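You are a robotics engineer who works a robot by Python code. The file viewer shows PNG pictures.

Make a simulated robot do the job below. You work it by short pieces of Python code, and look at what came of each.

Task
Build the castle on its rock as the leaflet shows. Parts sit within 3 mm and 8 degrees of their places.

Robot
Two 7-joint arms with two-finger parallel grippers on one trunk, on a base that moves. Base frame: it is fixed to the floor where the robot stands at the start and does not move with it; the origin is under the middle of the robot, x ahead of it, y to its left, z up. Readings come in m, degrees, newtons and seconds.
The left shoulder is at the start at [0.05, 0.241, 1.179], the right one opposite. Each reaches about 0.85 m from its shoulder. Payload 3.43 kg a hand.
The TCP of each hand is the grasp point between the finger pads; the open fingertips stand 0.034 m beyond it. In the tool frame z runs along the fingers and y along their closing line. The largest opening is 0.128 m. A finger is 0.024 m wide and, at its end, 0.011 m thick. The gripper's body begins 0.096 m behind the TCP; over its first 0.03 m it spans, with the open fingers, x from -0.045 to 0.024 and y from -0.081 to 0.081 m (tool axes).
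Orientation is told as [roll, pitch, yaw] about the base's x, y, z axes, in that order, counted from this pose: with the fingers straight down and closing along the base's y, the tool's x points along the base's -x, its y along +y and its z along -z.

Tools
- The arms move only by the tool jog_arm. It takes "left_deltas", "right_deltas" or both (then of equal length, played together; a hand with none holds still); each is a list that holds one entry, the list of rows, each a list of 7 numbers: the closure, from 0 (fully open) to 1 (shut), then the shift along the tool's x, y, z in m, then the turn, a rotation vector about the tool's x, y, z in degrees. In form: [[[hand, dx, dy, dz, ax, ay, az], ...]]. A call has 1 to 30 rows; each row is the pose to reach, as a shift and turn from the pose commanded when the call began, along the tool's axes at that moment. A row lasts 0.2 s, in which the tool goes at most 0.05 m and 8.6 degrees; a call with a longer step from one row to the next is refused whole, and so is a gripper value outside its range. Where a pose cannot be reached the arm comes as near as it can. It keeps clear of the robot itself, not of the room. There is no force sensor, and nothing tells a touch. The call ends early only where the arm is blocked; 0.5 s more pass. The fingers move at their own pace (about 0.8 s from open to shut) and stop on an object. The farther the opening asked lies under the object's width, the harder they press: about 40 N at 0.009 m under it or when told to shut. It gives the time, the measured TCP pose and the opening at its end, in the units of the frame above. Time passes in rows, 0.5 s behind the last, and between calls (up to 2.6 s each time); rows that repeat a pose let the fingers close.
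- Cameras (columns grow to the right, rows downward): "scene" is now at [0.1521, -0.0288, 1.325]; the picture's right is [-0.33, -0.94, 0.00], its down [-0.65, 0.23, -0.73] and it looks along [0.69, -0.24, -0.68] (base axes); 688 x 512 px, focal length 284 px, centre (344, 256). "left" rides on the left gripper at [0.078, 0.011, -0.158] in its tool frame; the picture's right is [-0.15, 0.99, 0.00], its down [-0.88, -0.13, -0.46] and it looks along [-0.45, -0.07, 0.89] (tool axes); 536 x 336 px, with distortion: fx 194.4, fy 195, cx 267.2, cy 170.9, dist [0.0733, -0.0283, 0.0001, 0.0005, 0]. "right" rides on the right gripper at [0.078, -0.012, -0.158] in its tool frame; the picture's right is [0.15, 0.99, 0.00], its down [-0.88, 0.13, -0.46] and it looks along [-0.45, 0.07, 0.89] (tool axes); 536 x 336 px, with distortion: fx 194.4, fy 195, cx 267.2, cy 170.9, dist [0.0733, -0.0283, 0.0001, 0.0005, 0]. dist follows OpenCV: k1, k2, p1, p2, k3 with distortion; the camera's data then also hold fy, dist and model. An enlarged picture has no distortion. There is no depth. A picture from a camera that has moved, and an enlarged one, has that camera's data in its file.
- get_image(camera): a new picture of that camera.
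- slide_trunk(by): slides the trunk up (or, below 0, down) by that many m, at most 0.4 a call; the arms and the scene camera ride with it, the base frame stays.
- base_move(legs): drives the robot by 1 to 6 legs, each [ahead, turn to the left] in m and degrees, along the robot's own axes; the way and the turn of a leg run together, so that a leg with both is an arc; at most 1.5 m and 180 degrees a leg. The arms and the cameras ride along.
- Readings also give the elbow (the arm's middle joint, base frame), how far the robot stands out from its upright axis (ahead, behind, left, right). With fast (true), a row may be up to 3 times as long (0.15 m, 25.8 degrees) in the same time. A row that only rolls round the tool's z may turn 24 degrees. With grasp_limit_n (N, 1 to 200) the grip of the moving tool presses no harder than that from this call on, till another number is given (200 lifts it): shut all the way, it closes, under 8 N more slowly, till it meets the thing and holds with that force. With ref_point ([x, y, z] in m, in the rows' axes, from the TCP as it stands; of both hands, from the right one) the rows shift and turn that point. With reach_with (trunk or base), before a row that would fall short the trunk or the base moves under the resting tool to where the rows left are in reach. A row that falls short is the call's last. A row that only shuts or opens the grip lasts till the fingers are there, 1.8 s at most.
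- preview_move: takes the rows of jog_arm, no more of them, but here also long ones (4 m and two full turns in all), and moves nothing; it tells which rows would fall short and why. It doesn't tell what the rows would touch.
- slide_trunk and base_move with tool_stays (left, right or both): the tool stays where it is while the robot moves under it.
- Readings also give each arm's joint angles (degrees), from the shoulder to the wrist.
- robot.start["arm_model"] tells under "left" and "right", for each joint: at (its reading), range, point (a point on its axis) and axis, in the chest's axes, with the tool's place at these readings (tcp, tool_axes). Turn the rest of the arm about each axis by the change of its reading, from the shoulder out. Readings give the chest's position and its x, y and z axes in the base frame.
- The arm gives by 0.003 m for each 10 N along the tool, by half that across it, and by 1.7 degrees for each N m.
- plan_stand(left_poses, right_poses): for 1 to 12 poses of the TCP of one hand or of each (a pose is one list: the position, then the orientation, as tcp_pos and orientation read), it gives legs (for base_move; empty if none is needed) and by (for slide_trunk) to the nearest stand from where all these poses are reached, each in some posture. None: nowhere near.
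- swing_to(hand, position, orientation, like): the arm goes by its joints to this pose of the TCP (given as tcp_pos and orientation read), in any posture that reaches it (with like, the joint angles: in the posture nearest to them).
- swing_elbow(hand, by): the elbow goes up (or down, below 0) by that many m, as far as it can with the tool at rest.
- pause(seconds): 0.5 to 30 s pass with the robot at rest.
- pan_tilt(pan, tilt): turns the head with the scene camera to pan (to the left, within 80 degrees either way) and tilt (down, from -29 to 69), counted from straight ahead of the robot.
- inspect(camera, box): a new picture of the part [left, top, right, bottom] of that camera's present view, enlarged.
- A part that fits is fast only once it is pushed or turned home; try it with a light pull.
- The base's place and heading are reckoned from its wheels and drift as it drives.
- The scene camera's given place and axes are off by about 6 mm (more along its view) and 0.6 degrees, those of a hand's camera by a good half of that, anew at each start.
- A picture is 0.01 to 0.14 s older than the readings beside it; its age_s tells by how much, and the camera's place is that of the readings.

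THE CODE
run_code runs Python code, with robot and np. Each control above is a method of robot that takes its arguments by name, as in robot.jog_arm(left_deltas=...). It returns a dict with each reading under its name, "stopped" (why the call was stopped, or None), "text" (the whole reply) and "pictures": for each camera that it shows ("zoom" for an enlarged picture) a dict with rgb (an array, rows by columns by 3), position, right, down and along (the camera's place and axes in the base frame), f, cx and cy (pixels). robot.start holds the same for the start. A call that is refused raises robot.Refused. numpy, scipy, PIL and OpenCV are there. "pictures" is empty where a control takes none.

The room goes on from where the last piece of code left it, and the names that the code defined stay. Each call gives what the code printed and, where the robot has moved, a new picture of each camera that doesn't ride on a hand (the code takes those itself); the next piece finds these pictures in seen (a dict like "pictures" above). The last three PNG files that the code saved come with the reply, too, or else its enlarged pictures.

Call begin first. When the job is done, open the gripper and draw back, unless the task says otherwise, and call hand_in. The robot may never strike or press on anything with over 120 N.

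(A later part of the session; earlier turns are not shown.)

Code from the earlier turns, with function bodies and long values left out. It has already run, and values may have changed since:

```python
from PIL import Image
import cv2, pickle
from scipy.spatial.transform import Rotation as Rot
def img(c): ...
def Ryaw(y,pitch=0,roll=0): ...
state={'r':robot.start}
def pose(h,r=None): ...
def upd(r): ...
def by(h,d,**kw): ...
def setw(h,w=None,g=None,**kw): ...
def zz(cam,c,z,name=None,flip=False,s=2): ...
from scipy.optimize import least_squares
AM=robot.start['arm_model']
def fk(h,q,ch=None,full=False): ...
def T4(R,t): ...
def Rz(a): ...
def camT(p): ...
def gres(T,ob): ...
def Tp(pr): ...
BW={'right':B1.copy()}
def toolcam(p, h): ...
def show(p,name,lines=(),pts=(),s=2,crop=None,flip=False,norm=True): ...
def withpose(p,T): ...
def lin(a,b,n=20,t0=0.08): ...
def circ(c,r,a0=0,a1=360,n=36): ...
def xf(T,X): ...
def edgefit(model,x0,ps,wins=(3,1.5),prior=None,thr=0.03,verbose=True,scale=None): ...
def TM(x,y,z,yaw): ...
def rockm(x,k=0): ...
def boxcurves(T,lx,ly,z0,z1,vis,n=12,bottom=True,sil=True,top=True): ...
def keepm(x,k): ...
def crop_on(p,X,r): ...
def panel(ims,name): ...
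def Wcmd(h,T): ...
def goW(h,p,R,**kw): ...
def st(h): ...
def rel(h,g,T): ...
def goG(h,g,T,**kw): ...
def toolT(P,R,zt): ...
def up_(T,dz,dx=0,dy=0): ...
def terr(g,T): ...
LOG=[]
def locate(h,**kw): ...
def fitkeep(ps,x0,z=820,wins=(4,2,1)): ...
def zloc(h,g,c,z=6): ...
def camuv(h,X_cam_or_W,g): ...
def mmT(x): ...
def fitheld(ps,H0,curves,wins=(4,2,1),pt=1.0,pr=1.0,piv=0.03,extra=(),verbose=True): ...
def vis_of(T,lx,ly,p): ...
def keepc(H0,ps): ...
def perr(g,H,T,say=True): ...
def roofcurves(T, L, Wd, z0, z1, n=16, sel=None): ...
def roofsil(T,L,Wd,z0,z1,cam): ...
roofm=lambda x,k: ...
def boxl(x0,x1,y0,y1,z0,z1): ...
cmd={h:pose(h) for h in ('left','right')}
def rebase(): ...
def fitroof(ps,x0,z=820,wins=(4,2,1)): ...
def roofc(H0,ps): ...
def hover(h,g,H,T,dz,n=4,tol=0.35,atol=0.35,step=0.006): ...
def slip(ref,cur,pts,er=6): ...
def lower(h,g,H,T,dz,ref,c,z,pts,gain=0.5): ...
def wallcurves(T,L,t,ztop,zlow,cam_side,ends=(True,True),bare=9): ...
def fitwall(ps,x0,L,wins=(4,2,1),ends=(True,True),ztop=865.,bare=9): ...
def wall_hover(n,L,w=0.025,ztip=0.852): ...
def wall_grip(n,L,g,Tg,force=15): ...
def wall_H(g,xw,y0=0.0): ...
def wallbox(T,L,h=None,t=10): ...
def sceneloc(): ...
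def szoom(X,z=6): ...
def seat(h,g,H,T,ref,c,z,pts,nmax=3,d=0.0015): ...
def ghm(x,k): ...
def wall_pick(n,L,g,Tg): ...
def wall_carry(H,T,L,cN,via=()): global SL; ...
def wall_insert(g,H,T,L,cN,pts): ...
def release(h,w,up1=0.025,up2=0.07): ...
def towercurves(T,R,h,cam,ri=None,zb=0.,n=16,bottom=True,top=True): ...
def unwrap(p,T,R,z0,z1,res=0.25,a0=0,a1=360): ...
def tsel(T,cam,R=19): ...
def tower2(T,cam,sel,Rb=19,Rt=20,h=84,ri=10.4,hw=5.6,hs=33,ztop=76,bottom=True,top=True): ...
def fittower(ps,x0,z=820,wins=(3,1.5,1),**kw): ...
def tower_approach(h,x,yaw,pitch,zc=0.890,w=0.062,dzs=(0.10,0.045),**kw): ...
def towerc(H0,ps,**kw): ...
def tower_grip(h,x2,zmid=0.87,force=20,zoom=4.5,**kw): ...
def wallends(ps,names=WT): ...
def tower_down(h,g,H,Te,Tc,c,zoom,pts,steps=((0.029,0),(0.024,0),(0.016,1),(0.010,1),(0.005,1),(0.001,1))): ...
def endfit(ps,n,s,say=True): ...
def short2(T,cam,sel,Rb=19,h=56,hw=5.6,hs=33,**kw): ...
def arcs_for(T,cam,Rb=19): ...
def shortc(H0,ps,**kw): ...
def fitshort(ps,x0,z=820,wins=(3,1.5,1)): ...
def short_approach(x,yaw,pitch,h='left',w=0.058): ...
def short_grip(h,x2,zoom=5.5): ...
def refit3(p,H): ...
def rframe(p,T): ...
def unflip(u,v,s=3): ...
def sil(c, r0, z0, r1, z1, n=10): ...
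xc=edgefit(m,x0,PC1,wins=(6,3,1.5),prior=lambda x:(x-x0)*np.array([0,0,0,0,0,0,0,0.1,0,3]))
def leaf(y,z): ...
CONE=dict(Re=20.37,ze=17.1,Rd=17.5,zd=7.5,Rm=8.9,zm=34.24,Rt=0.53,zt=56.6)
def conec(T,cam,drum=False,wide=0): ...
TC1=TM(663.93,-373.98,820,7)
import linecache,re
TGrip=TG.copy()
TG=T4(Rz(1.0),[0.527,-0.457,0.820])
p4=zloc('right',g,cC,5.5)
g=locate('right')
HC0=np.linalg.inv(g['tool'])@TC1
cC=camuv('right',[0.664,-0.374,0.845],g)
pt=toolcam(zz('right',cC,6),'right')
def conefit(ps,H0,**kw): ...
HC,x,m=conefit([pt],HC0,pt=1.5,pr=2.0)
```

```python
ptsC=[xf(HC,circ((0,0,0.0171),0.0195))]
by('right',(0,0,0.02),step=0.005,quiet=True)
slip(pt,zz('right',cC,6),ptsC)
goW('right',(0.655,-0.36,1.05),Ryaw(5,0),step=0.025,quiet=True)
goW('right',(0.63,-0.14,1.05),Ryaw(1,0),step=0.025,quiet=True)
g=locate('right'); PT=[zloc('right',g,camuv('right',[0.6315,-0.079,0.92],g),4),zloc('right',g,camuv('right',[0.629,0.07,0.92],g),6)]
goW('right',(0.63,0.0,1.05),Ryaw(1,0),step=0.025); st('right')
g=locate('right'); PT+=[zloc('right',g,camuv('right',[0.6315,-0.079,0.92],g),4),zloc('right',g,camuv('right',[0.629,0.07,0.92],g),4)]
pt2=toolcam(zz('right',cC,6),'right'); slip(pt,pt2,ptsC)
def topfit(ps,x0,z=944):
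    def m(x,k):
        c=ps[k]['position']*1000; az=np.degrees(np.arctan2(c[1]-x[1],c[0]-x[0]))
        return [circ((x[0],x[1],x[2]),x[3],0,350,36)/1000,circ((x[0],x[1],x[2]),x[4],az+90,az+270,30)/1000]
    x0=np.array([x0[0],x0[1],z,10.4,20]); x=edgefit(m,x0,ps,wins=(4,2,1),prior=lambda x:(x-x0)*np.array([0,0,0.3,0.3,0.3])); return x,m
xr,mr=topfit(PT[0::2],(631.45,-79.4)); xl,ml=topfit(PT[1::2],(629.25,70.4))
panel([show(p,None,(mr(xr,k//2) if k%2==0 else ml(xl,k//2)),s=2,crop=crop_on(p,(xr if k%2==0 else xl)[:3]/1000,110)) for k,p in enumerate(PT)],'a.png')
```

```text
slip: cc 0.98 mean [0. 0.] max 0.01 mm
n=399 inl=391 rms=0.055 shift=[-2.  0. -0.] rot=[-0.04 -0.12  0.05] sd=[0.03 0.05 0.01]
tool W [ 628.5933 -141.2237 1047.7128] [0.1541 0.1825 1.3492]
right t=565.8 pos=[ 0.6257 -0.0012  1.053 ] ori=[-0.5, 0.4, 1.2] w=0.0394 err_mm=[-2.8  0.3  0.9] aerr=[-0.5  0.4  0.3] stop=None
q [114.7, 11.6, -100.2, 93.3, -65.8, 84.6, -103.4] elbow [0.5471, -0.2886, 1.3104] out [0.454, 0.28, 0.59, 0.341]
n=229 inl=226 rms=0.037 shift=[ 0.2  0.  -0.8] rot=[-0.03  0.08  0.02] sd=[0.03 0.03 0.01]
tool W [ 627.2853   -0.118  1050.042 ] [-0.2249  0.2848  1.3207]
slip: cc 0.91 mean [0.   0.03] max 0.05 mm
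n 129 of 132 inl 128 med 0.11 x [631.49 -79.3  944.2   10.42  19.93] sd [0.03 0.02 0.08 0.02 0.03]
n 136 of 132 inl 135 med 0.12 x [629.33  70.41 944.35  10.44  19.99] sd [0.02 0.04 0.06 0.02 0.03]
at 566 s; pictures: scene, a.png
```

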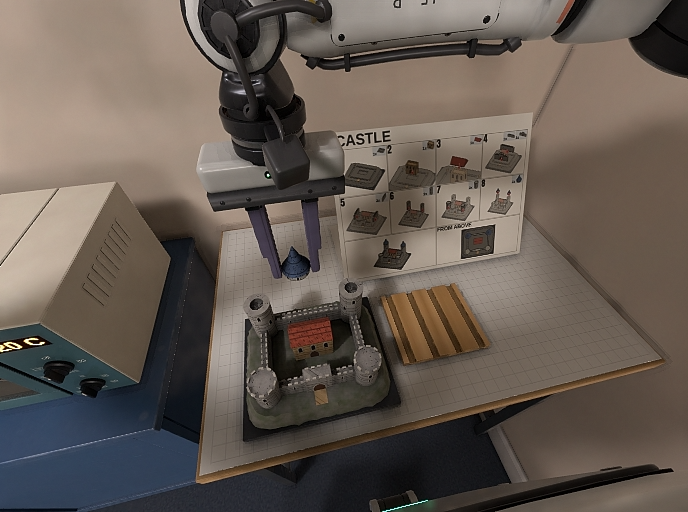

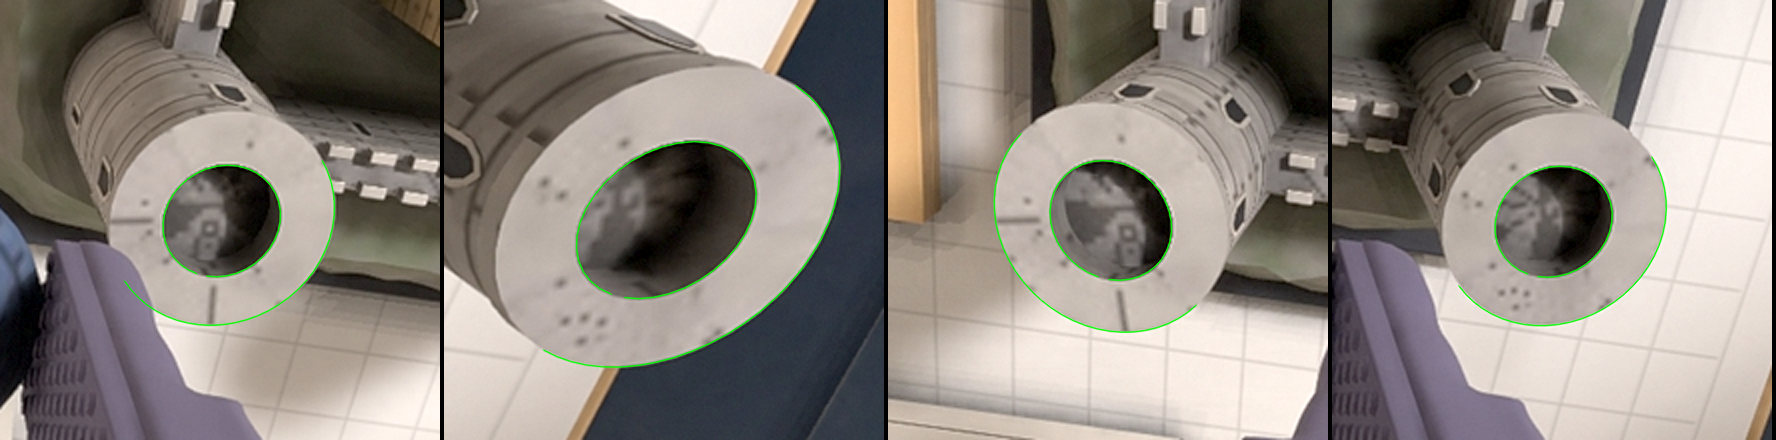

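```python
HC,x,m=conefit([pt2],HC0,pt=0.5,pr=2.0); print(np.round(HC[:3,3]*1000,2))
TCL=TM(629.33,70.41,936.7,1)
goG('right',g,up_(TCL,0.065)@np.linalg.inv(HC),step=0.02,quiet=True); g=locate('right'); perr(g,HC,TCL)
goG('right',g,up_(TCL,0.022)@np.linalg.inv(HC),step=0.01,quiet=True); g=locate('right'); perr(g,HC,TCL)
g=hover('right',g,HC,TCL,0.011,n=6,tol=0.3,atol=0.8); st('right')
SL=sceneloc(); ps_=szoom([0.629,0.07,0.955],6); show(ps_,'a.png',s=2)
p=zloc('right',g,cC,4); show(p,'b.png',[circ((0.62933,0.07041,0.9442),0.02),circ((0.62933,0.07041,0.9442),0.0104)],s=2)
```

```text
n 58 of 70 inl 49 med 0.24 x [-0.23 -0.23  0.39 -0.28  0.11  0.  ] sd [0.07 0.03 0.14 0.06 0.06 2.  ]
[ 0.39  0.02 44.19]
n=202 inl=194 rms=0.053 shift=[-0.7  0.5 -0.1] rot=[0.01 0.04 0.02] sd=[0.06 0.07 0.02]
tool W [ 628.1311   69.8819 1044.0556] [ 0.4146 -0.1589  0.8246]
part err mm [-1.48 -0.17 63.16] deg [ 0.15 -0.18 -0.22]
n=164 inl=161 rms=0.025 shift=[-0.3  0.7 -0. ] rot=[-0.02 -0.01 -0.09] sd=[0.03 0.04 0.01]
tool W [ 631.0293   69.6338 1002.984 ] [ 0.3805 -0.1088  1.3078]
part err mm [ 1.38 -0.5  22.09] deg [ 0.11 -0.13  0.26]
part err mm [ 0.03 -0.27 10.39] deg [-0.25  0.48  0.26]
q [108.4, -1.2, -103.2, 83.4, -69.3, 79.4, -101.3] elbow [0.5601, -0.2204, 1.2802] out [0.457, 0.28, 0.59, 0.293]
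n=683 inl=671 rms=0.044 shift=[-0.   0.1  0.1] rot=[ 0.01  0.01 -0.02] sd=[0.03 0.04 0.01]
at 571 s; pictures: scene, a.png, b.png
```

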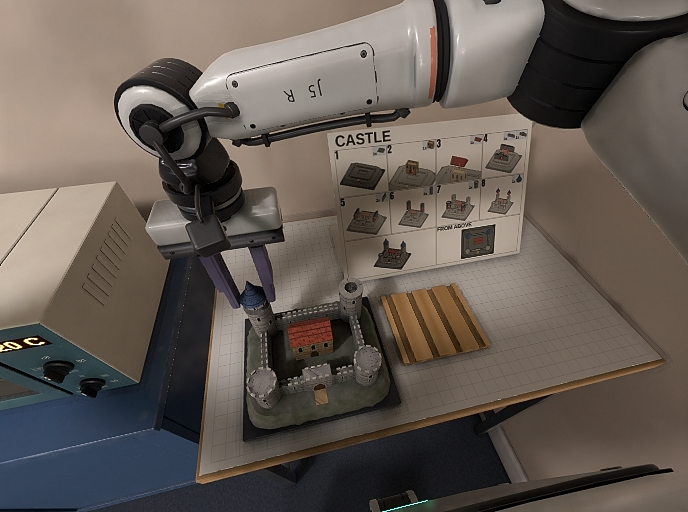

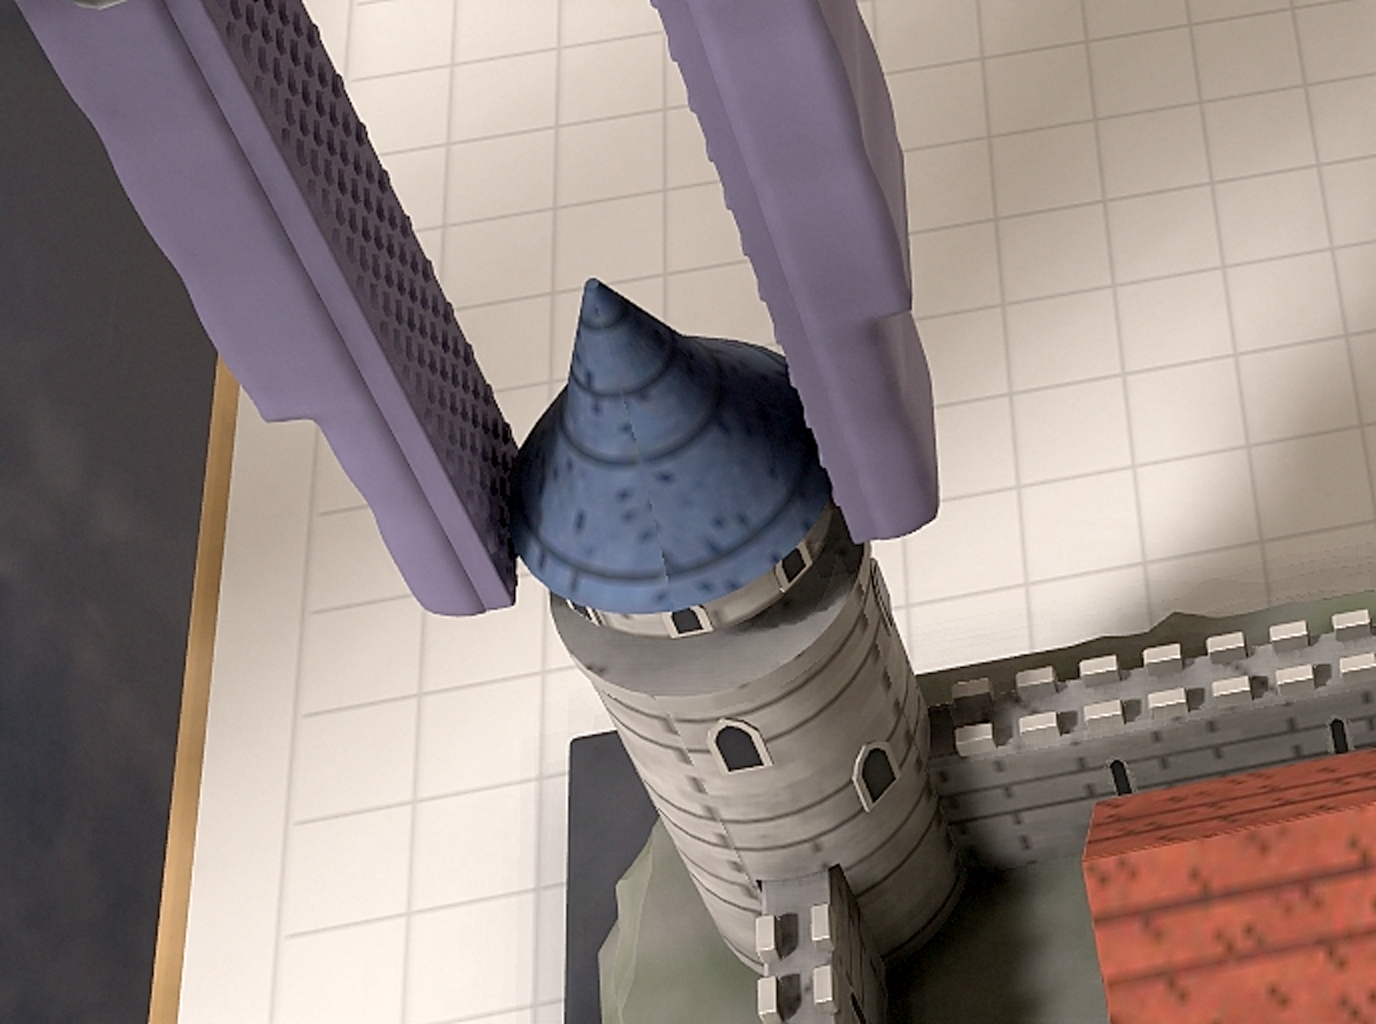

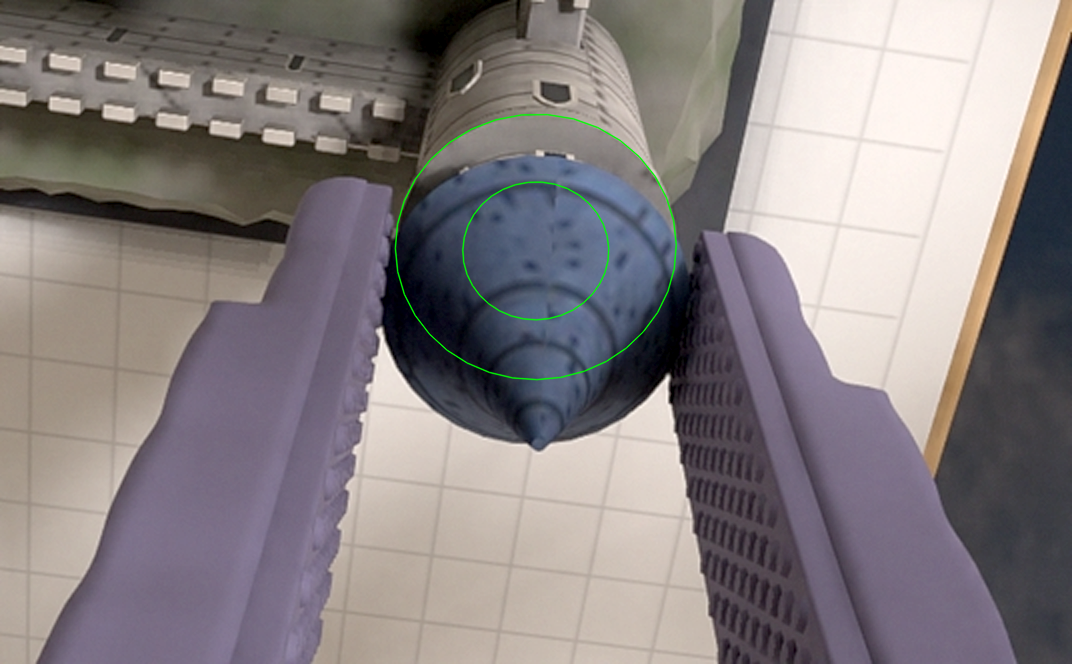

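```python
def cone_down(h,g,H,T,c,pts,steps=(0.007,0.004,0.0015)):
    ref=toolcam(zz(h,c,6),h)
    for dz in steps:
        g,s=lower(h,g,H,T,dz,ref,c,6,pts,gain=0.5)
        e,a=perr(g,H,T,False)
        if s>0.8 or e[2]>dz*1000+1.6: print('HELD UP'); return g,False,ref
    return g,True,ref
g,ok,ref=cone_down('right',g,HC,TCL,cC,ptsC); print(ok)
if ok: g=seat('right',g,HC,TCL,ref,cC,6,ptsC,nmax=3,d=0.0012)
ps_=szoom([0.629,0.07,0.955],6); show(ps_,'a.png',s=2)
```

```text
part err mm [0.4  0.29 8.07] deg [-0.25  0.48  0.25]
slip: cc 0.99 mean [0. 0.] max 0.01 mm
part err mm [0.51 0.18 4.44] deg [-0.26  0.49  0.25]
slip: cc 0.99 mean [-0. -0.] max 0.01 mm
part err mm [0.48 0.15 1.16] deg [-0.26  0.48  0.25]
slip: cc 0.99 mean [-0.  0.] max 0.01 mm
True
part err mm [-0.35  0.39  0.74] deg [-0.21  0.39  0.23]
slip: cc 0.99 mean [ 0.   -0.06] max 0.09 mm
part err mm [-0.32  0.46  0.71] deg [-0.15  0.37  0.23]
slip: cc 0.98 mean [-0.   -0.07] max 0.11 mm
at 577 s; pictures: scene, a.png
```

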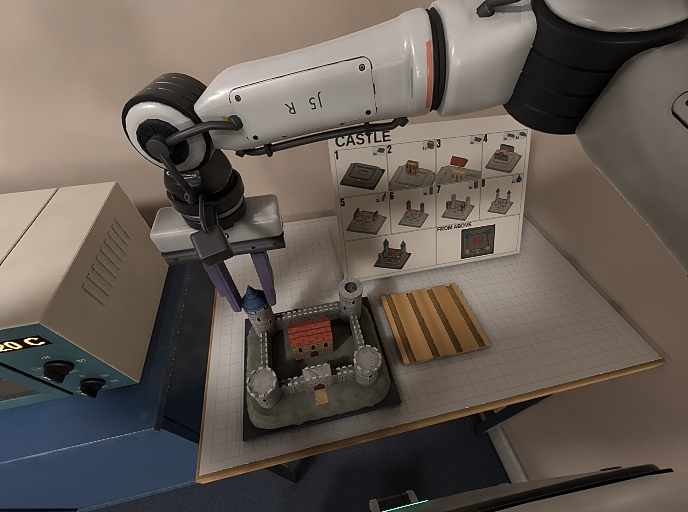

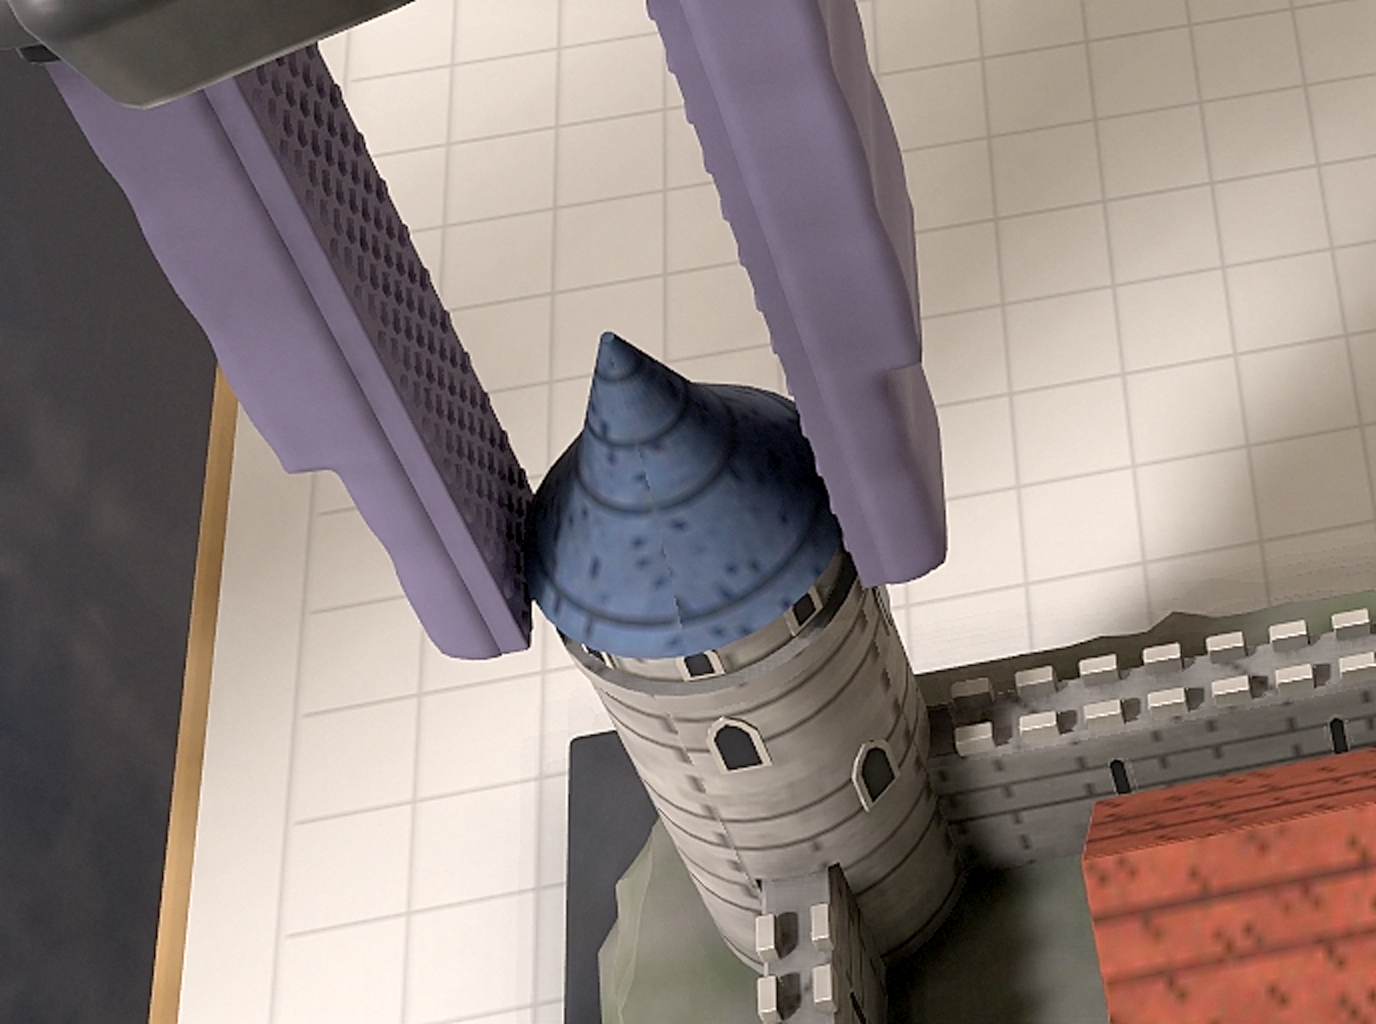

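```python
release('right',0.058,0.03,0.065)
g=locate('right')
p=zloc('right',g,camuv('right',[0.629,0.07,0.96],g),5); ps_=szoom([0.629,0.07,0.955],6)
mm_=lambda x,k: conec(TM(0,0,0,0)@mmT(np.r_[x[:5],0]),[p,ps_][k]['position'])
x=edgefit(mm_,[629.33,70.41,937.2,0,0],[p,ps_],wins=(4,2,1))
panel([show(p,None,mm_(x,0),s=2,crop=crop_on(p,[0.629,0.07,0.96],150)),show(ps_,None,mm_(x,1),s=2,crop=crop_on(ps_,[0.629,0.07,0.96],150))],'a.png')
```

```text
right t=578.4 pos=[0.6281 0.0695 0.9825] ori=[0.1, 0.5, 0.6] w=0.0583 err_mm=[-3.3 -0.1 -1.7] aerr=[-0.1  0.5  0. ] stop=None
right t=581.0 pos=[0.6285 0.0674 1.0798] ori=[0.2, 0.5, 0.6] w=0.0583 err_mm=[-2.9 -2.2  0.6] aerr=[-0.   0.5  0. ] stop=None
n=280 inl=275 rms=0.045 shift=[ 0.3  0.1 -1.4] rot=[ 0.01 -0.06  0.08] sd=[0.05 0.05 0.02]
tool W [ 630.4364   69.1252 1076.5042] [0.1057 0.4367 0.7801]
Traceback (most recent call last):
  File "code126", line 5, in <module>
    x=edgefit(mm_,[629.33,70.41,937.2,0,0],[p,ps_],wins=(4,2,1))
  File "code34", line 38, in edgefit
    s=least_squares(f,x,loss='cauchy',f_scale=max(0.3,win/5),x_scale='jac',diff_step=None); x=s.x
  File "code34", line 35, in f
    r=[(((pj(p,np.vstack(model(x,k)))-O[k][1])*O[k][2]).sum(1))[O[k][0]] for k,p in enumerate(ps)]
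          ~~~~~~~~~~~~~~~~~~~~~~~~~~~^~~~~~~~
ValueError: operands could not be broadcast together with shapes (70,2) (90,2)
at 581 s; pictures: scene, 1886_zoom.png, 1887_zoom.png, 1889_zoom.png
```

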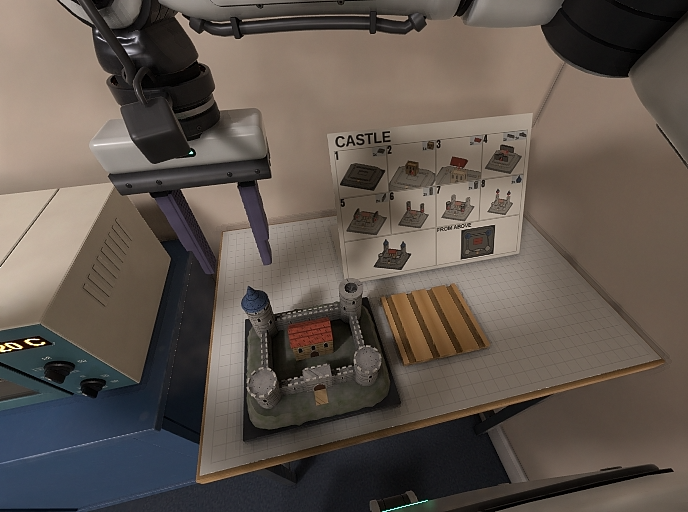

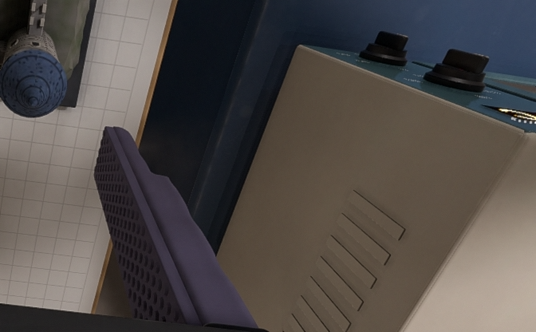

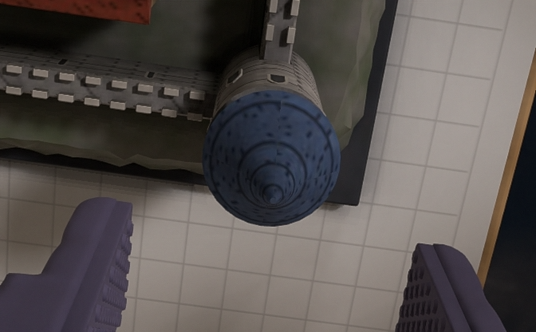

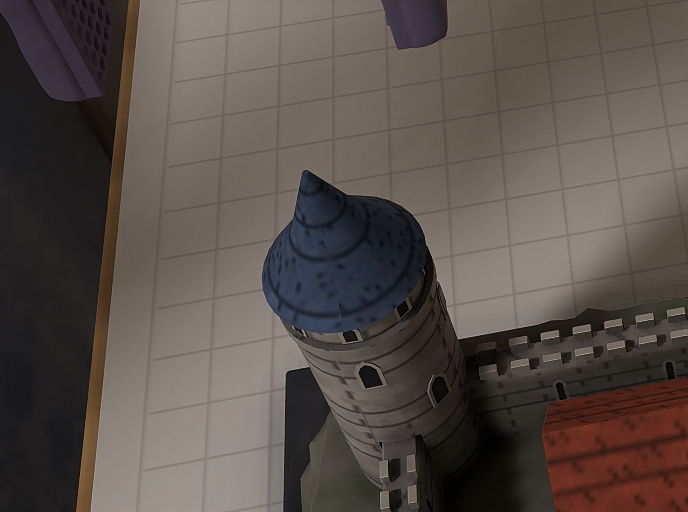

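```python
def conec(T,cam,T0=None):
    C=CONE
    def cc(T): return xf(np.linalg.inv(T),np.array(cam))*1000
    c=cc(T); c0=cc(T if T0 is None else T0)
    def rat(c,r0,z0,r1,z1): return (r0+(r1-r0)*(c[2]-z0)/(z1-z0))/np.hypot(c[0],c[1])
    az=np.degrees(np.arctan2(c0[1],c0[0])); lo=(C['Re'],C['ze'],C['Rm'],C['zm']); hi=(C['Rm'],C['zm'],C['Rt'],C['zt'])
    r=rat(c0,*lo); ha=180 if abs(r)>0.93 else np.degrees(np.arccos(r))
    cs=[circ((0,0,C['ze']),C['Re'],az-ha+3,az+ha-3,50)]
    for s in (lo,hi):
        if abs(rat(c0,*s))<0.93:
            a0=np.arctan2(c[1],c[0]); h_=np.arccos(np.clip(rat(c,*s),-1,1))
            cs+=[lin((s[0]*np.cos(a),s[0]*np.sin(a),s[1]),(s[2]*np.cos(a),s[2]*np.sin(a),s[3]),14) for a in (a0-h_,a0+h_)]
    return [xf(T,q/1000) for q in cs]
def conefit(ps,H0,**kw):
    return fitheld(ps,H0,lambda T,k,ex: conec(T,ps[k]['position'],H0),piv=0.0171,**kw)
Tc,x,m=conefit([p,ps_],TM(629.33,70.41,937.2,1),pt=3,pr=3); print(np.round(Tc[:3,3]*1000,2))
panel([show(p,None,m(x,0),s=2,crop=crop_on(p,[0.629,0.07,0.96],150)),show(ps_,None,m(x,1),s=2,crop=crop_on(ps_,[0.629,0.07,0.96],150))],'a.png')
goW('right',(0.625,0.06,1.12),Ryaw(0,-3),quiet=True)
goW('right',(0.60,0.0,1.13),Ryaw(0,-8)); st('right'); st('left')
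print(state['r']['text'])
```

```text
n 137 of 156 inl 110 med 0.22 x [ 0.41  0.37 -2.77 -0.02  0.   -0.08] sd [0.06 0.02 0.08 0.05 0.08 2.42]
[629.73  70.78 934.43]
right t=583.3 pos=[ 0.598  -0.0019  1.131 ] ori=[-0.1, -7.8, 0.2] w=0.0583 err_mm=[-0.5 -0.4 -1.1] aerr=[-0.1  0.2  0.3] stop=None
q [124.8, 13.8, -93.9, 99.8, -63.7, 88.2, -96.0] elbow [0.5153, -0.3004, 1.3577] out [0.41, 0.28, 0.591, 0.345]
q [120.8, 70.4, -80.6, 123.0, -63.0, 113.1, -110.6] elbow [0.3737, 0.5248, 1.2497] out [0.41, 0.28, 0.591, 0.345]
clock: 583.3
left_tcp_pos: [0.5389, 0.2999, 1.1514]
left_orientation: [-0.3, -4.9, 10.2]
left_width: 0.0531
left_joint angles: [120.8, 70.4, -80.6, 123.0, -63.0, 113.1, -110.6]
left_elbow: [0.3737, 0.5248, 1.2497]
right_tcp_pos: [0.598, -0.0019, 1.131]
right_orientation: [-0.1, -7.8, 0.2]
right_width: 0.0583
right_joint angles: [124.8, 13.8, -93.9, 99.8, -63.7, 88.2, -96.0]
right_elbow: [0.5153, -0.3004, 1.3577]
right joints allow a turn about the tool's z of: [290.0, -80.0]
trunk travel left (down, up): [-0.357, 0.044]
robot x, y, heading: [0.2172, -0.0033, -0.6]
stands out: [0.41, 0.28, 0.591, 0.345]
chest position: [0.218, -0.0012, 1.1863]
chest axes: [[1.0, -0.0091, -0.0001], [0.0091, 1.0, -0.0001], [0.0001, 0.0001, 1.0]]
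head pan, tilt: [-10.0, 48.0]
at 583 s; pictures: scene, a.png
```

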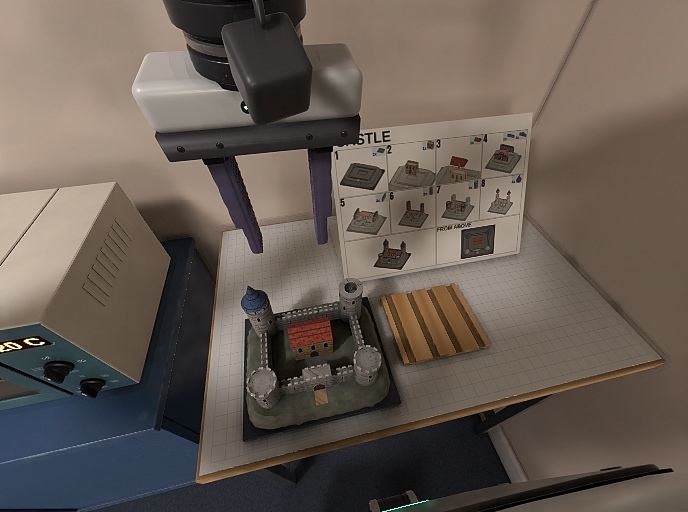

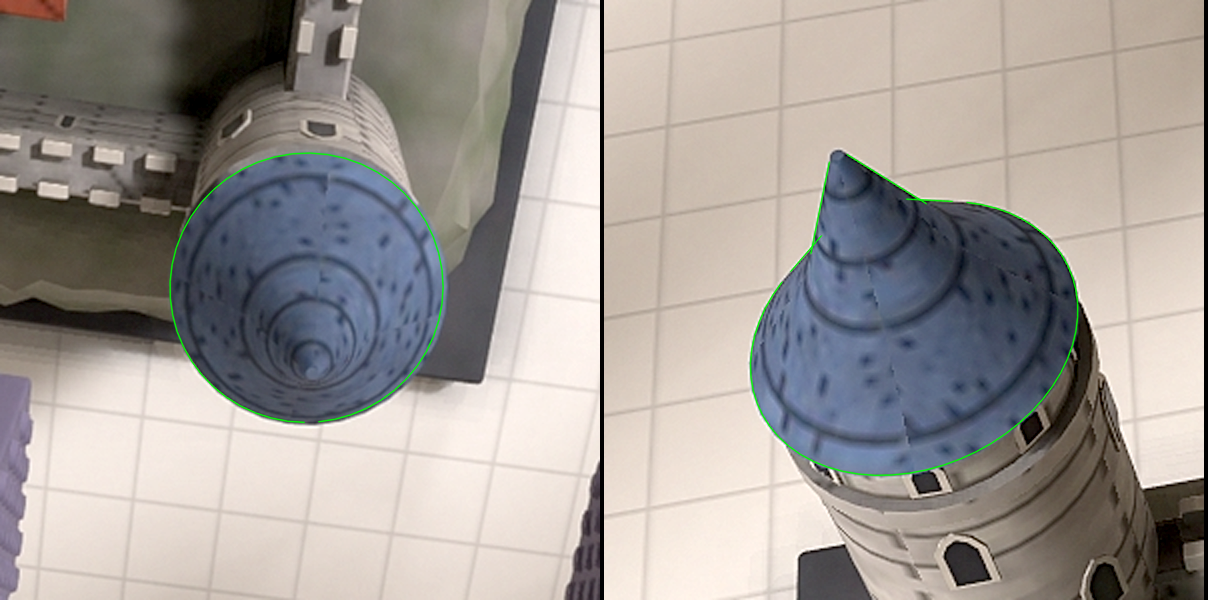

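```python
ims=[]
for pan in (80,-80):
    r=upd(robot.pan_tilt(pan=pan,tilt=45)); ims.append(img('scene')['rgb'])
panel(ims,'a.png')
r=upd(robot.pan_tilt(pan=-10,tilt=60))
```

```text
at 590 s; pictures: scene, a.png
```

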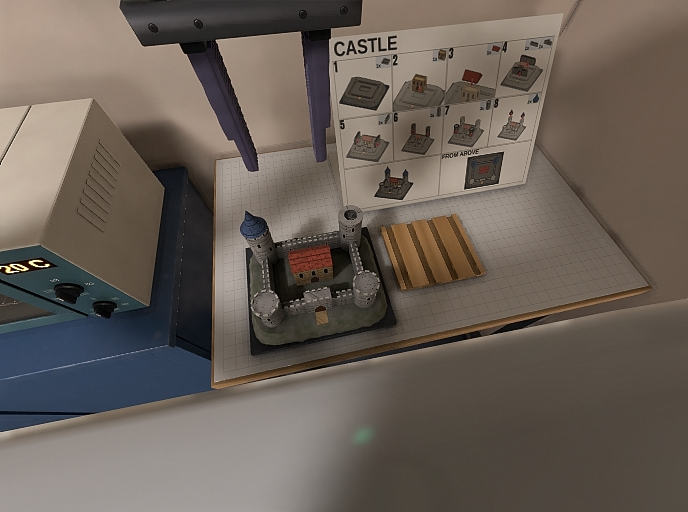

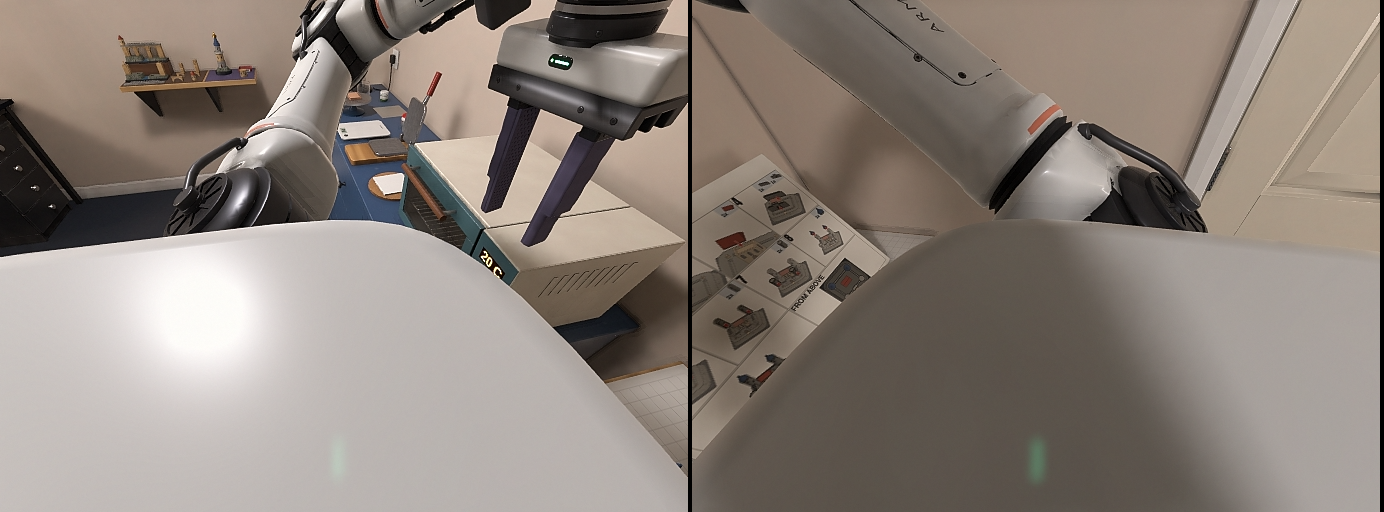

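```python
r=upd(robot.pan_tilt(pan=-10,tilt=48))
def bm(legs):
    r=upd(robot.base_move(legs=legs)); 
    for h in ('left','right'): cmd[h]=pose(h)
    print(r['robot x, y, heading'],r['stopped'],r['stands out']); 
    if r['stopped']: print(r['text'])
    return r
r=bm([[-0.05,0],[0,45],[-0.21,0],[0,-44.4]])
```

```text
[0.0178, -0.1461, 0.2] None [0.411, 0.28, 0.59, 0.345]
at 598 s; pictures: scene
```

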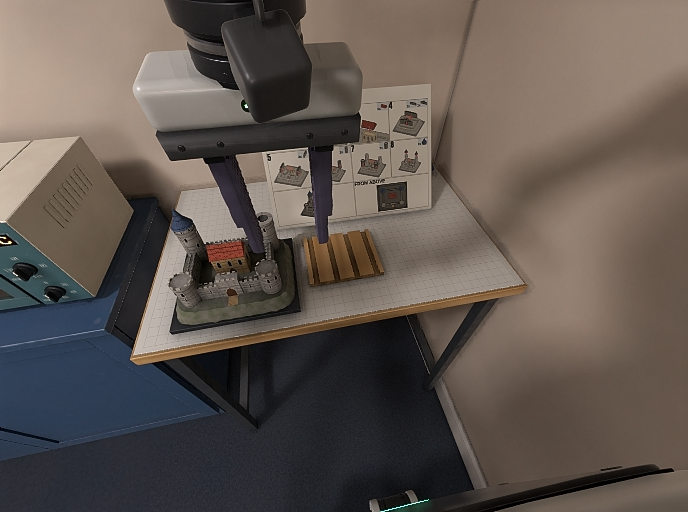

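```python
r=bm([[0.24,0]])
if not r['stopped']: r=bm([[0,22]])
r=upd(robot.pan_tilt(pan=-35,tilt=45))
print(r['chest position'])
g=locate('right',wins=(0.009,0.003,0.0015))
p=zloc('right',g,camuv('right',[0.6,-0.05,0.9],g),2.5)
show(p,'a.png',[circ((0.63149,-0.0793,0.9442),0.02),circ((0.62933,0.07041,0.9543),0.0204)],s=2)
```

```text
[0.2646, -0.1443, 0.2] None [0.411, 0.28, 0.59, 0.345]
[0.2624, -0.146, 22.3] None [0.411, 0.28, 0.59, 0.345]
[0.2612, -0.1467, 1.185]
n=325 inl=324 rms=0.040 shift=[-0.9  1.5  1. ] rot=[-0.03 -0.01  0.06] sd=[0.06 0.04 0.02]
tool W [ 612.6226    0.6621 1129.635 ] [-0.1369 -7.5993 23.1638]
at 603 s; pictures: scene, a.png
```

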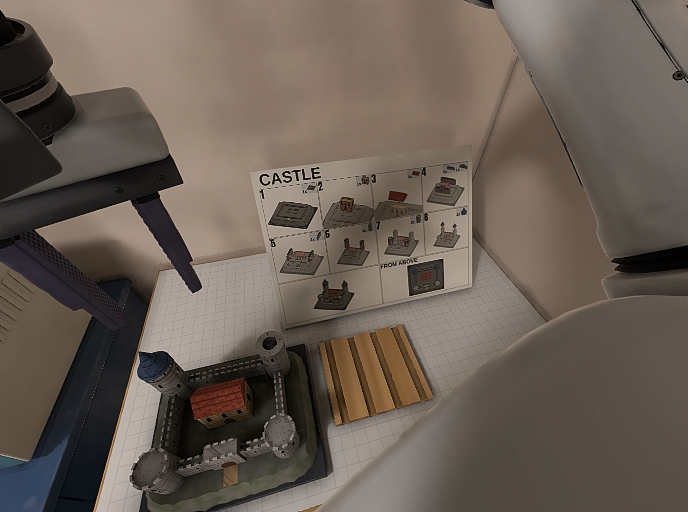

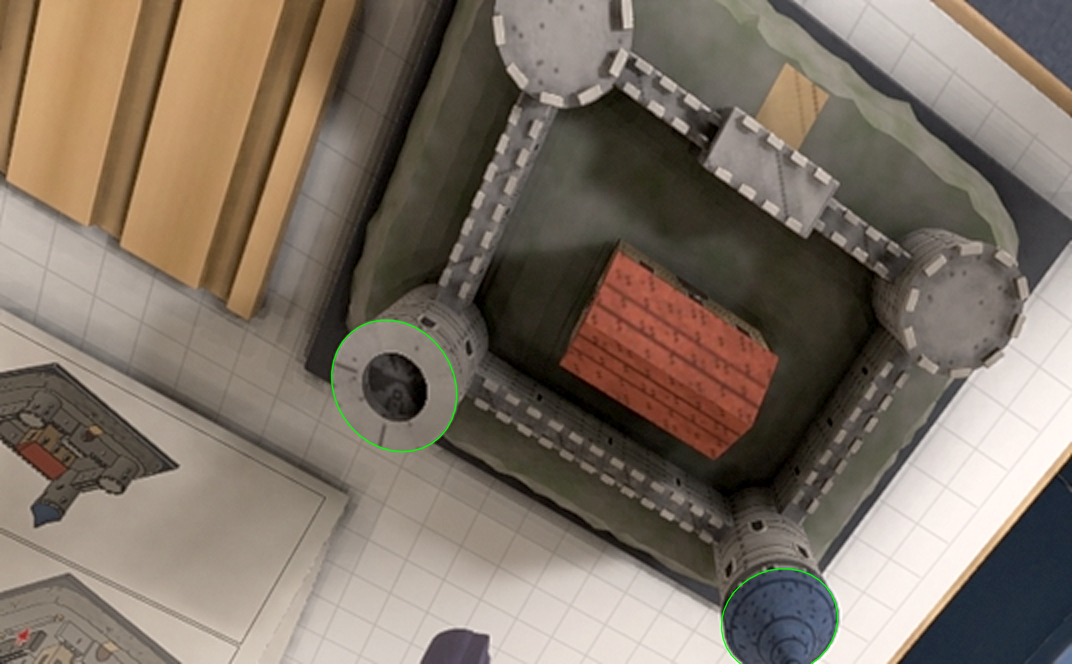

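```python
B=g['tool']@np.linalg.inv(Tp(g['meas'])); yw=np.degrees(np.arctan2(B[1,0],B[0,0])); Bn=T4(Rz(yw),g['tool'][:3,3]-Rz(yw)@g['meas'][0])
for h in BW: BW[h]=Bn.copy()
r=upd(robot.slide_trunk(by=0.035)); 
for h in ('left','right'): cmd[h]=pose(h)
print(r['chest position'],r['trunk travel left (down, up)'])
q=np.array(r['right_joint angles']); P,RR,pts=fk('right',q,None,True); print([np.round(x,3) for x in pts], np.linalg.norm(pts[3]-pts[1]),np.linalg.norm(pts[5]-pts[3]))
goW('right',(0.74,-0.08,1.16),Ryaw(-20,-3),quiet=True); st('right')
goW('right',(0.84,-0.20,1.16),Ryaw(-70,0),quiet=True); st('right')
goW('right',(0.88,-0.30,1.16),Ryaw(-95,0)); st('right')
```

```text
[0.2614, -0.1465, 1.221] [-0.392, 0.009]
[array([ 0.375, -0.291,  1.221]), array([ 0.399, -0.351,  1.221]), array([ 0.476, -0.343,  1.273]), array([ 0.653, -0.306,  1.394]), array([ 0.641, -0.209,  1.405]), array([ 0.583, -0.013,  1.402]), array([ 0.59 , -0.011,  1.348])] 0.3105564063905218 0.3006476007246305
q [123.4, 26.6, -104.0, 89.3, -63.5, 93.2, -78.2] elbow [0.6695, -0.3727, 1.3739] out [0.525, 0.28, 0.59, 0.43]
q [125.9, 40.0, -114.6, 78.9, -63.5, 95.1, -53.4] elbow [0.6587, -0.443, 1.3607] out [0.579, 0.28, 0.591, 0.498]
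right t=609.7 pos=[ 0.8777 -0.3065  1.1623] ori=[0.1, 0.2, -95.3] w=0.0583 err_mm=[-0.8 -2.8  1.1] aerr=[ 0.2 -0.1 -0.1] stop=None
q [127.9, 49.5, -118.0, 73.7, -67.8, 98.6, -42.5] elbow [0.648, -0.4905, 1.3471] out [0.578, 0.28, 0.591, 0.534]
at 610 s; pictures: scene
```

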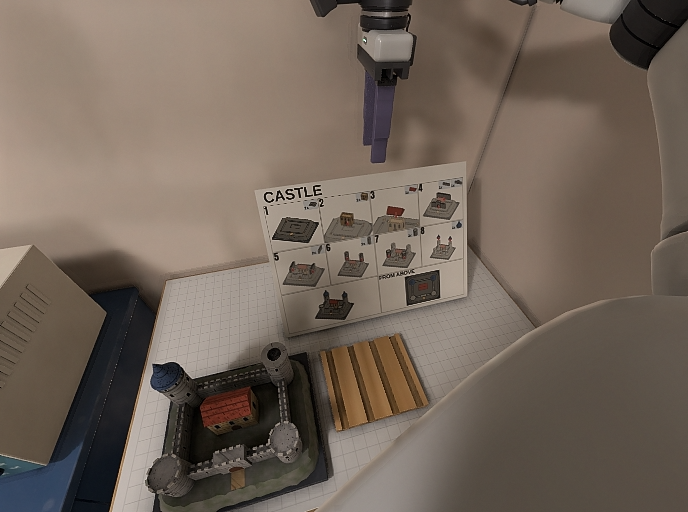

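```python
goW('right',(0.905,-0.34,1.16),Ryaw(-95,0),step=0.02,quiet=True); st('right')
r=upd(robot.swing_elbow(hand='right',by=0.07)); print(r['text'])
g=locate('right')
Image.fromarray(cv2.resize(img('right')['rgb'][::-1,::-1],None,fx=3,fy=3,interpolation=cv2.INTER_CUBIC)).save('a.png')
```

```text
q [127.8, 49.5, -120.8, 65.5, -68.2, 99.2, -51.5] elbow [0.6469, -0.4927, 1.3438] out [0.587, 0.28, 0.59, 0.535]
clock: 611.7
left_tcp_pos: [0.4426, 0.2562, 1.1871]
left_orientation: [0.1, -5.0, 32.5]
left_width: 0.0531
left_joint angles: [120.7, 70.2, -80.4, 123.0, -63.1, 113.4, -110.8]
left_elbow: [0.2074, 0.4004, 1.2838]
right_tcp_pos: [0.9035, -0.3438, 1.1629]
right_orientation: [0.2, 0.1, -95.0]
right_width: 0.0583
right_joint angles: [138.9, 42.1, -145.8, 65.5, -51.9, 89.6, -56.9]
right_elbow: [0.6309, -0.4712, 1.388]
right hand out of reach, approached as far as the arm can: row 1
trunk travel left (down, up): [-0.392, 0.009]
robot x, y, heading: [0.2624, -0.146, 22.3]
stands out: [0.588, 0.28, 0.591, 0.511]
chest position: [0.2615, -0.1459, 1.2188]
chest axes: [[0.9257, 0.3783, 0.0001], [-0.3783, 0.9257, -0.0003], [-0.0002, 0.0002, 1.0]]
head pan, tilt: [-35.1, 45.0]
n=460 inl=460 rms=0.074 shift=[ 0.6 -1.7 -1. ] rot=[ 0.01  0.08 -0.01] sd=[0.08 0.09 0.06]
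tool W [ 905.5885 -342.0243 1160.5126] [  0.1142   0.1063 -94.8505]
at 612 s; pictures: scene, a.png
```

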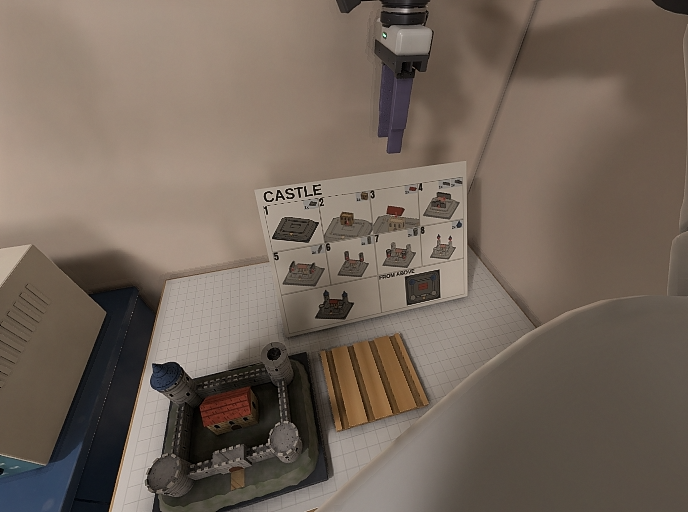

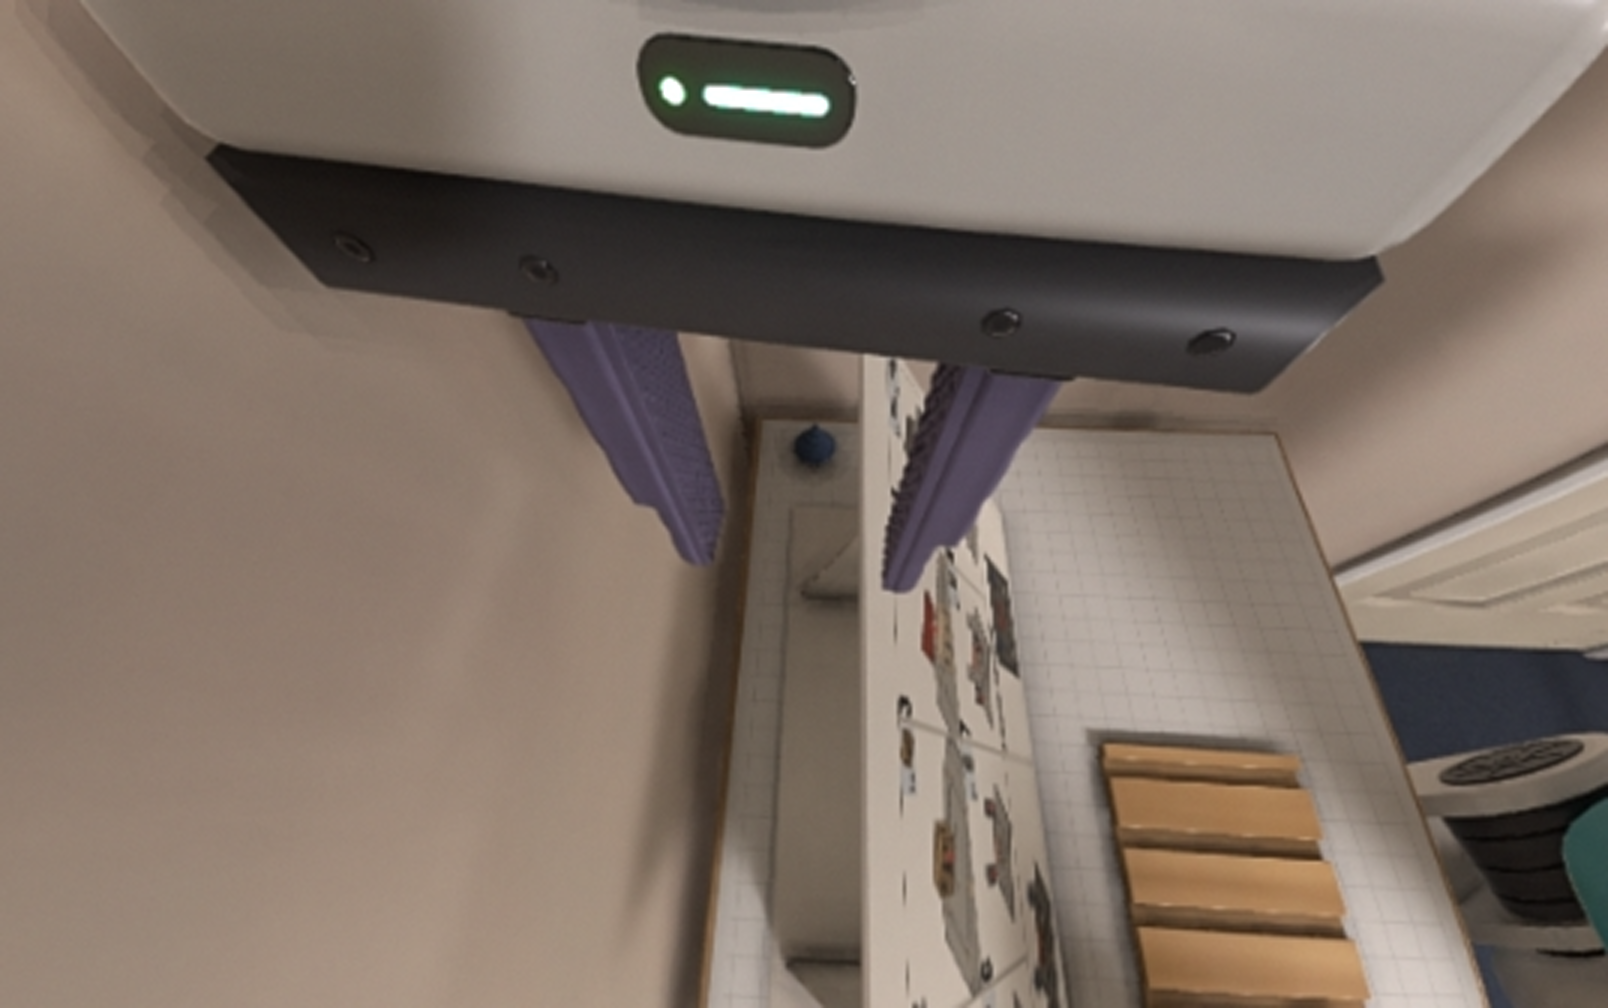

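```python
gA=g
def family(P,R,ch=None,say=True):
    p,RR=Wcmd('right',T4(R,P)); rg=np.array(AM['right']['range']); out=[]; q=np.array(state['r']['right_joint angles'],float)
    for q3 in (-146,-135,-120,-105,-90,-70,-50,-30):
        def f(z):
            qq=np.r_[z[:2],q3,z[2:]]; P_,R_=fk('right',qq,ch); return np.r_[(P_-p)*1000,Rot.from_matrix(R_@RR.T).as_rotvec()*300]
        idx=[0,1,3,4,5,6]
        s=least_squares(f,np.clip(q[idx],rg[idx,0]+1,rg[idx,1]-1),bounds=(rg[idx,0],rg[idx,1])); q=np.r_[s.x[:2],q3,s.x[2:]]
        e=fk('right',q,ch,True)[2][3]; out.append((q,np.linalg.norm(s.fun),e))
        if say: print(np.round(q),'err',round(np.linalg.norm(s.fun),1),'elbow',np.round(e,3))
    return out
for z in (1.16,1.03,0.8645):
    print(z); family((0.9085,-0.5642,z),Ryaw(-95))
pA=zloc('right',g,camuv('right',[0.9085,-0.5642,0.85],g),6); show(pA,'a.png',s=3,flip=True)
pA2=zloc('right',g,camuv('right',[0.9085,-0.5,0.9],g),2.5); show(pA2,'b.png',s=3,flip=True)
```

```text
1.16
[ 140.   58. -146.   44.  -66.   99.  -87.] err 0.0 elbow [ 0.612 -0.541  1.34 ]
[ 136.   60. -135.   44.  -73.  102.  -85.] err 0.0 elbow [ 0.615 -0.546  1.327]
[ 129.   63. -120.   44.  -82.  106.  -85.] err 0.0 elbow [ 0.619 -0.55   1.311]
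[ 122.   64. -105.   44.  -91.  110.  -84.] err 0.0 elbow [ 0.624 -0.551  1.296]
[115.  64. -90.  44. -99. 113. -85.] err 0.0 elbow [ 0.629 -0.549  1.282]
[ 104.   65.  -70.   46. -109.  115.  -85.] err 13.6 elbow [ 0.635 -0.549  1.26 ]
[  90.   67.  -50.   52. -117.  115.  -85.] err 36.8 elbow [ 0.632 -0.556  1.232]
[  71.   71.  -30.   64. -117.  115.  -81.] err 58.6 elbow [ 0.61  -0.577  1.2  ]
1.03
[ 131.   67. -146.   58.  -68.   84.  -81.] err 0.0 elbow [ 0.607 -0.57   1.292]
[ 126.   70. -135.   58.  -74.   87.  -80.] err 0.0 elbow [ 0.606 -0.575  1.277]
[ 117.   72. -120.   58.  -81.   91.  -79.] err 0.0 elbow [ 0.606 -0.578  1.261]
[ 107.   73. -105.   58.  -87.   94.  -79.] err 0.0 elbow [ 0.607 -0.58   1.246]
[ 97.  73. -90.  58. -92.  97. -79.] err 0.0 elbow [ 0.608 -0.58   1.232]
[ 84.  73. -70.  58. -99. 101. -79.] err 0.0 elbow [ 0.611 -0.578  1.214]
[  71.   71.  -50.   58. -108.  105.  -80.] err 0.0 elbow [ 0.615 -0.573  1.194]
[  61.   66.  -30.   58. -119.  111.  -83.] err 0.0 elbow [ 0.622 -0.561  1.17 ]
0.8645
[ 104.   64. -146.   53.  -55.   61.  -86.] err 0.0 elbow [ 0.639 -0.547  1.237]
[  99.   66. -135.   53.  -63.   64.  -84.] err 0.0 elbow [ 0.633 -0.555  1.226]
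[  91.   68. -120.   53.  -71.   67.  -82.] err 0.0 elbow [ 0.626 -0.562  1.211]
[  82.   70. -105.   53.  -78.   71.  -81.] err 0.0 elbow [ 0.621 -0.567  1.197]
[ 73.  70. -90.  53. -85.  74. -81.] err 0.0 elbow [ 0.617 -0.569  1.183]
[ 61.  69. -70.  53. -93.  78. -81.] err 0.0 elbow [ 0.612 -0.57   1.164]
[  50.   67.  -50.   53. -103.   83.  -81.] err 0.0 elbow [ 0.608 -0.567  1.142]
[  41.   63.  -30.   53. -115.   89.  -83.] err 0.0 elbow [ 0.606 -0.558  1.116]
at 612 s; pictures: a.png, b.png
```

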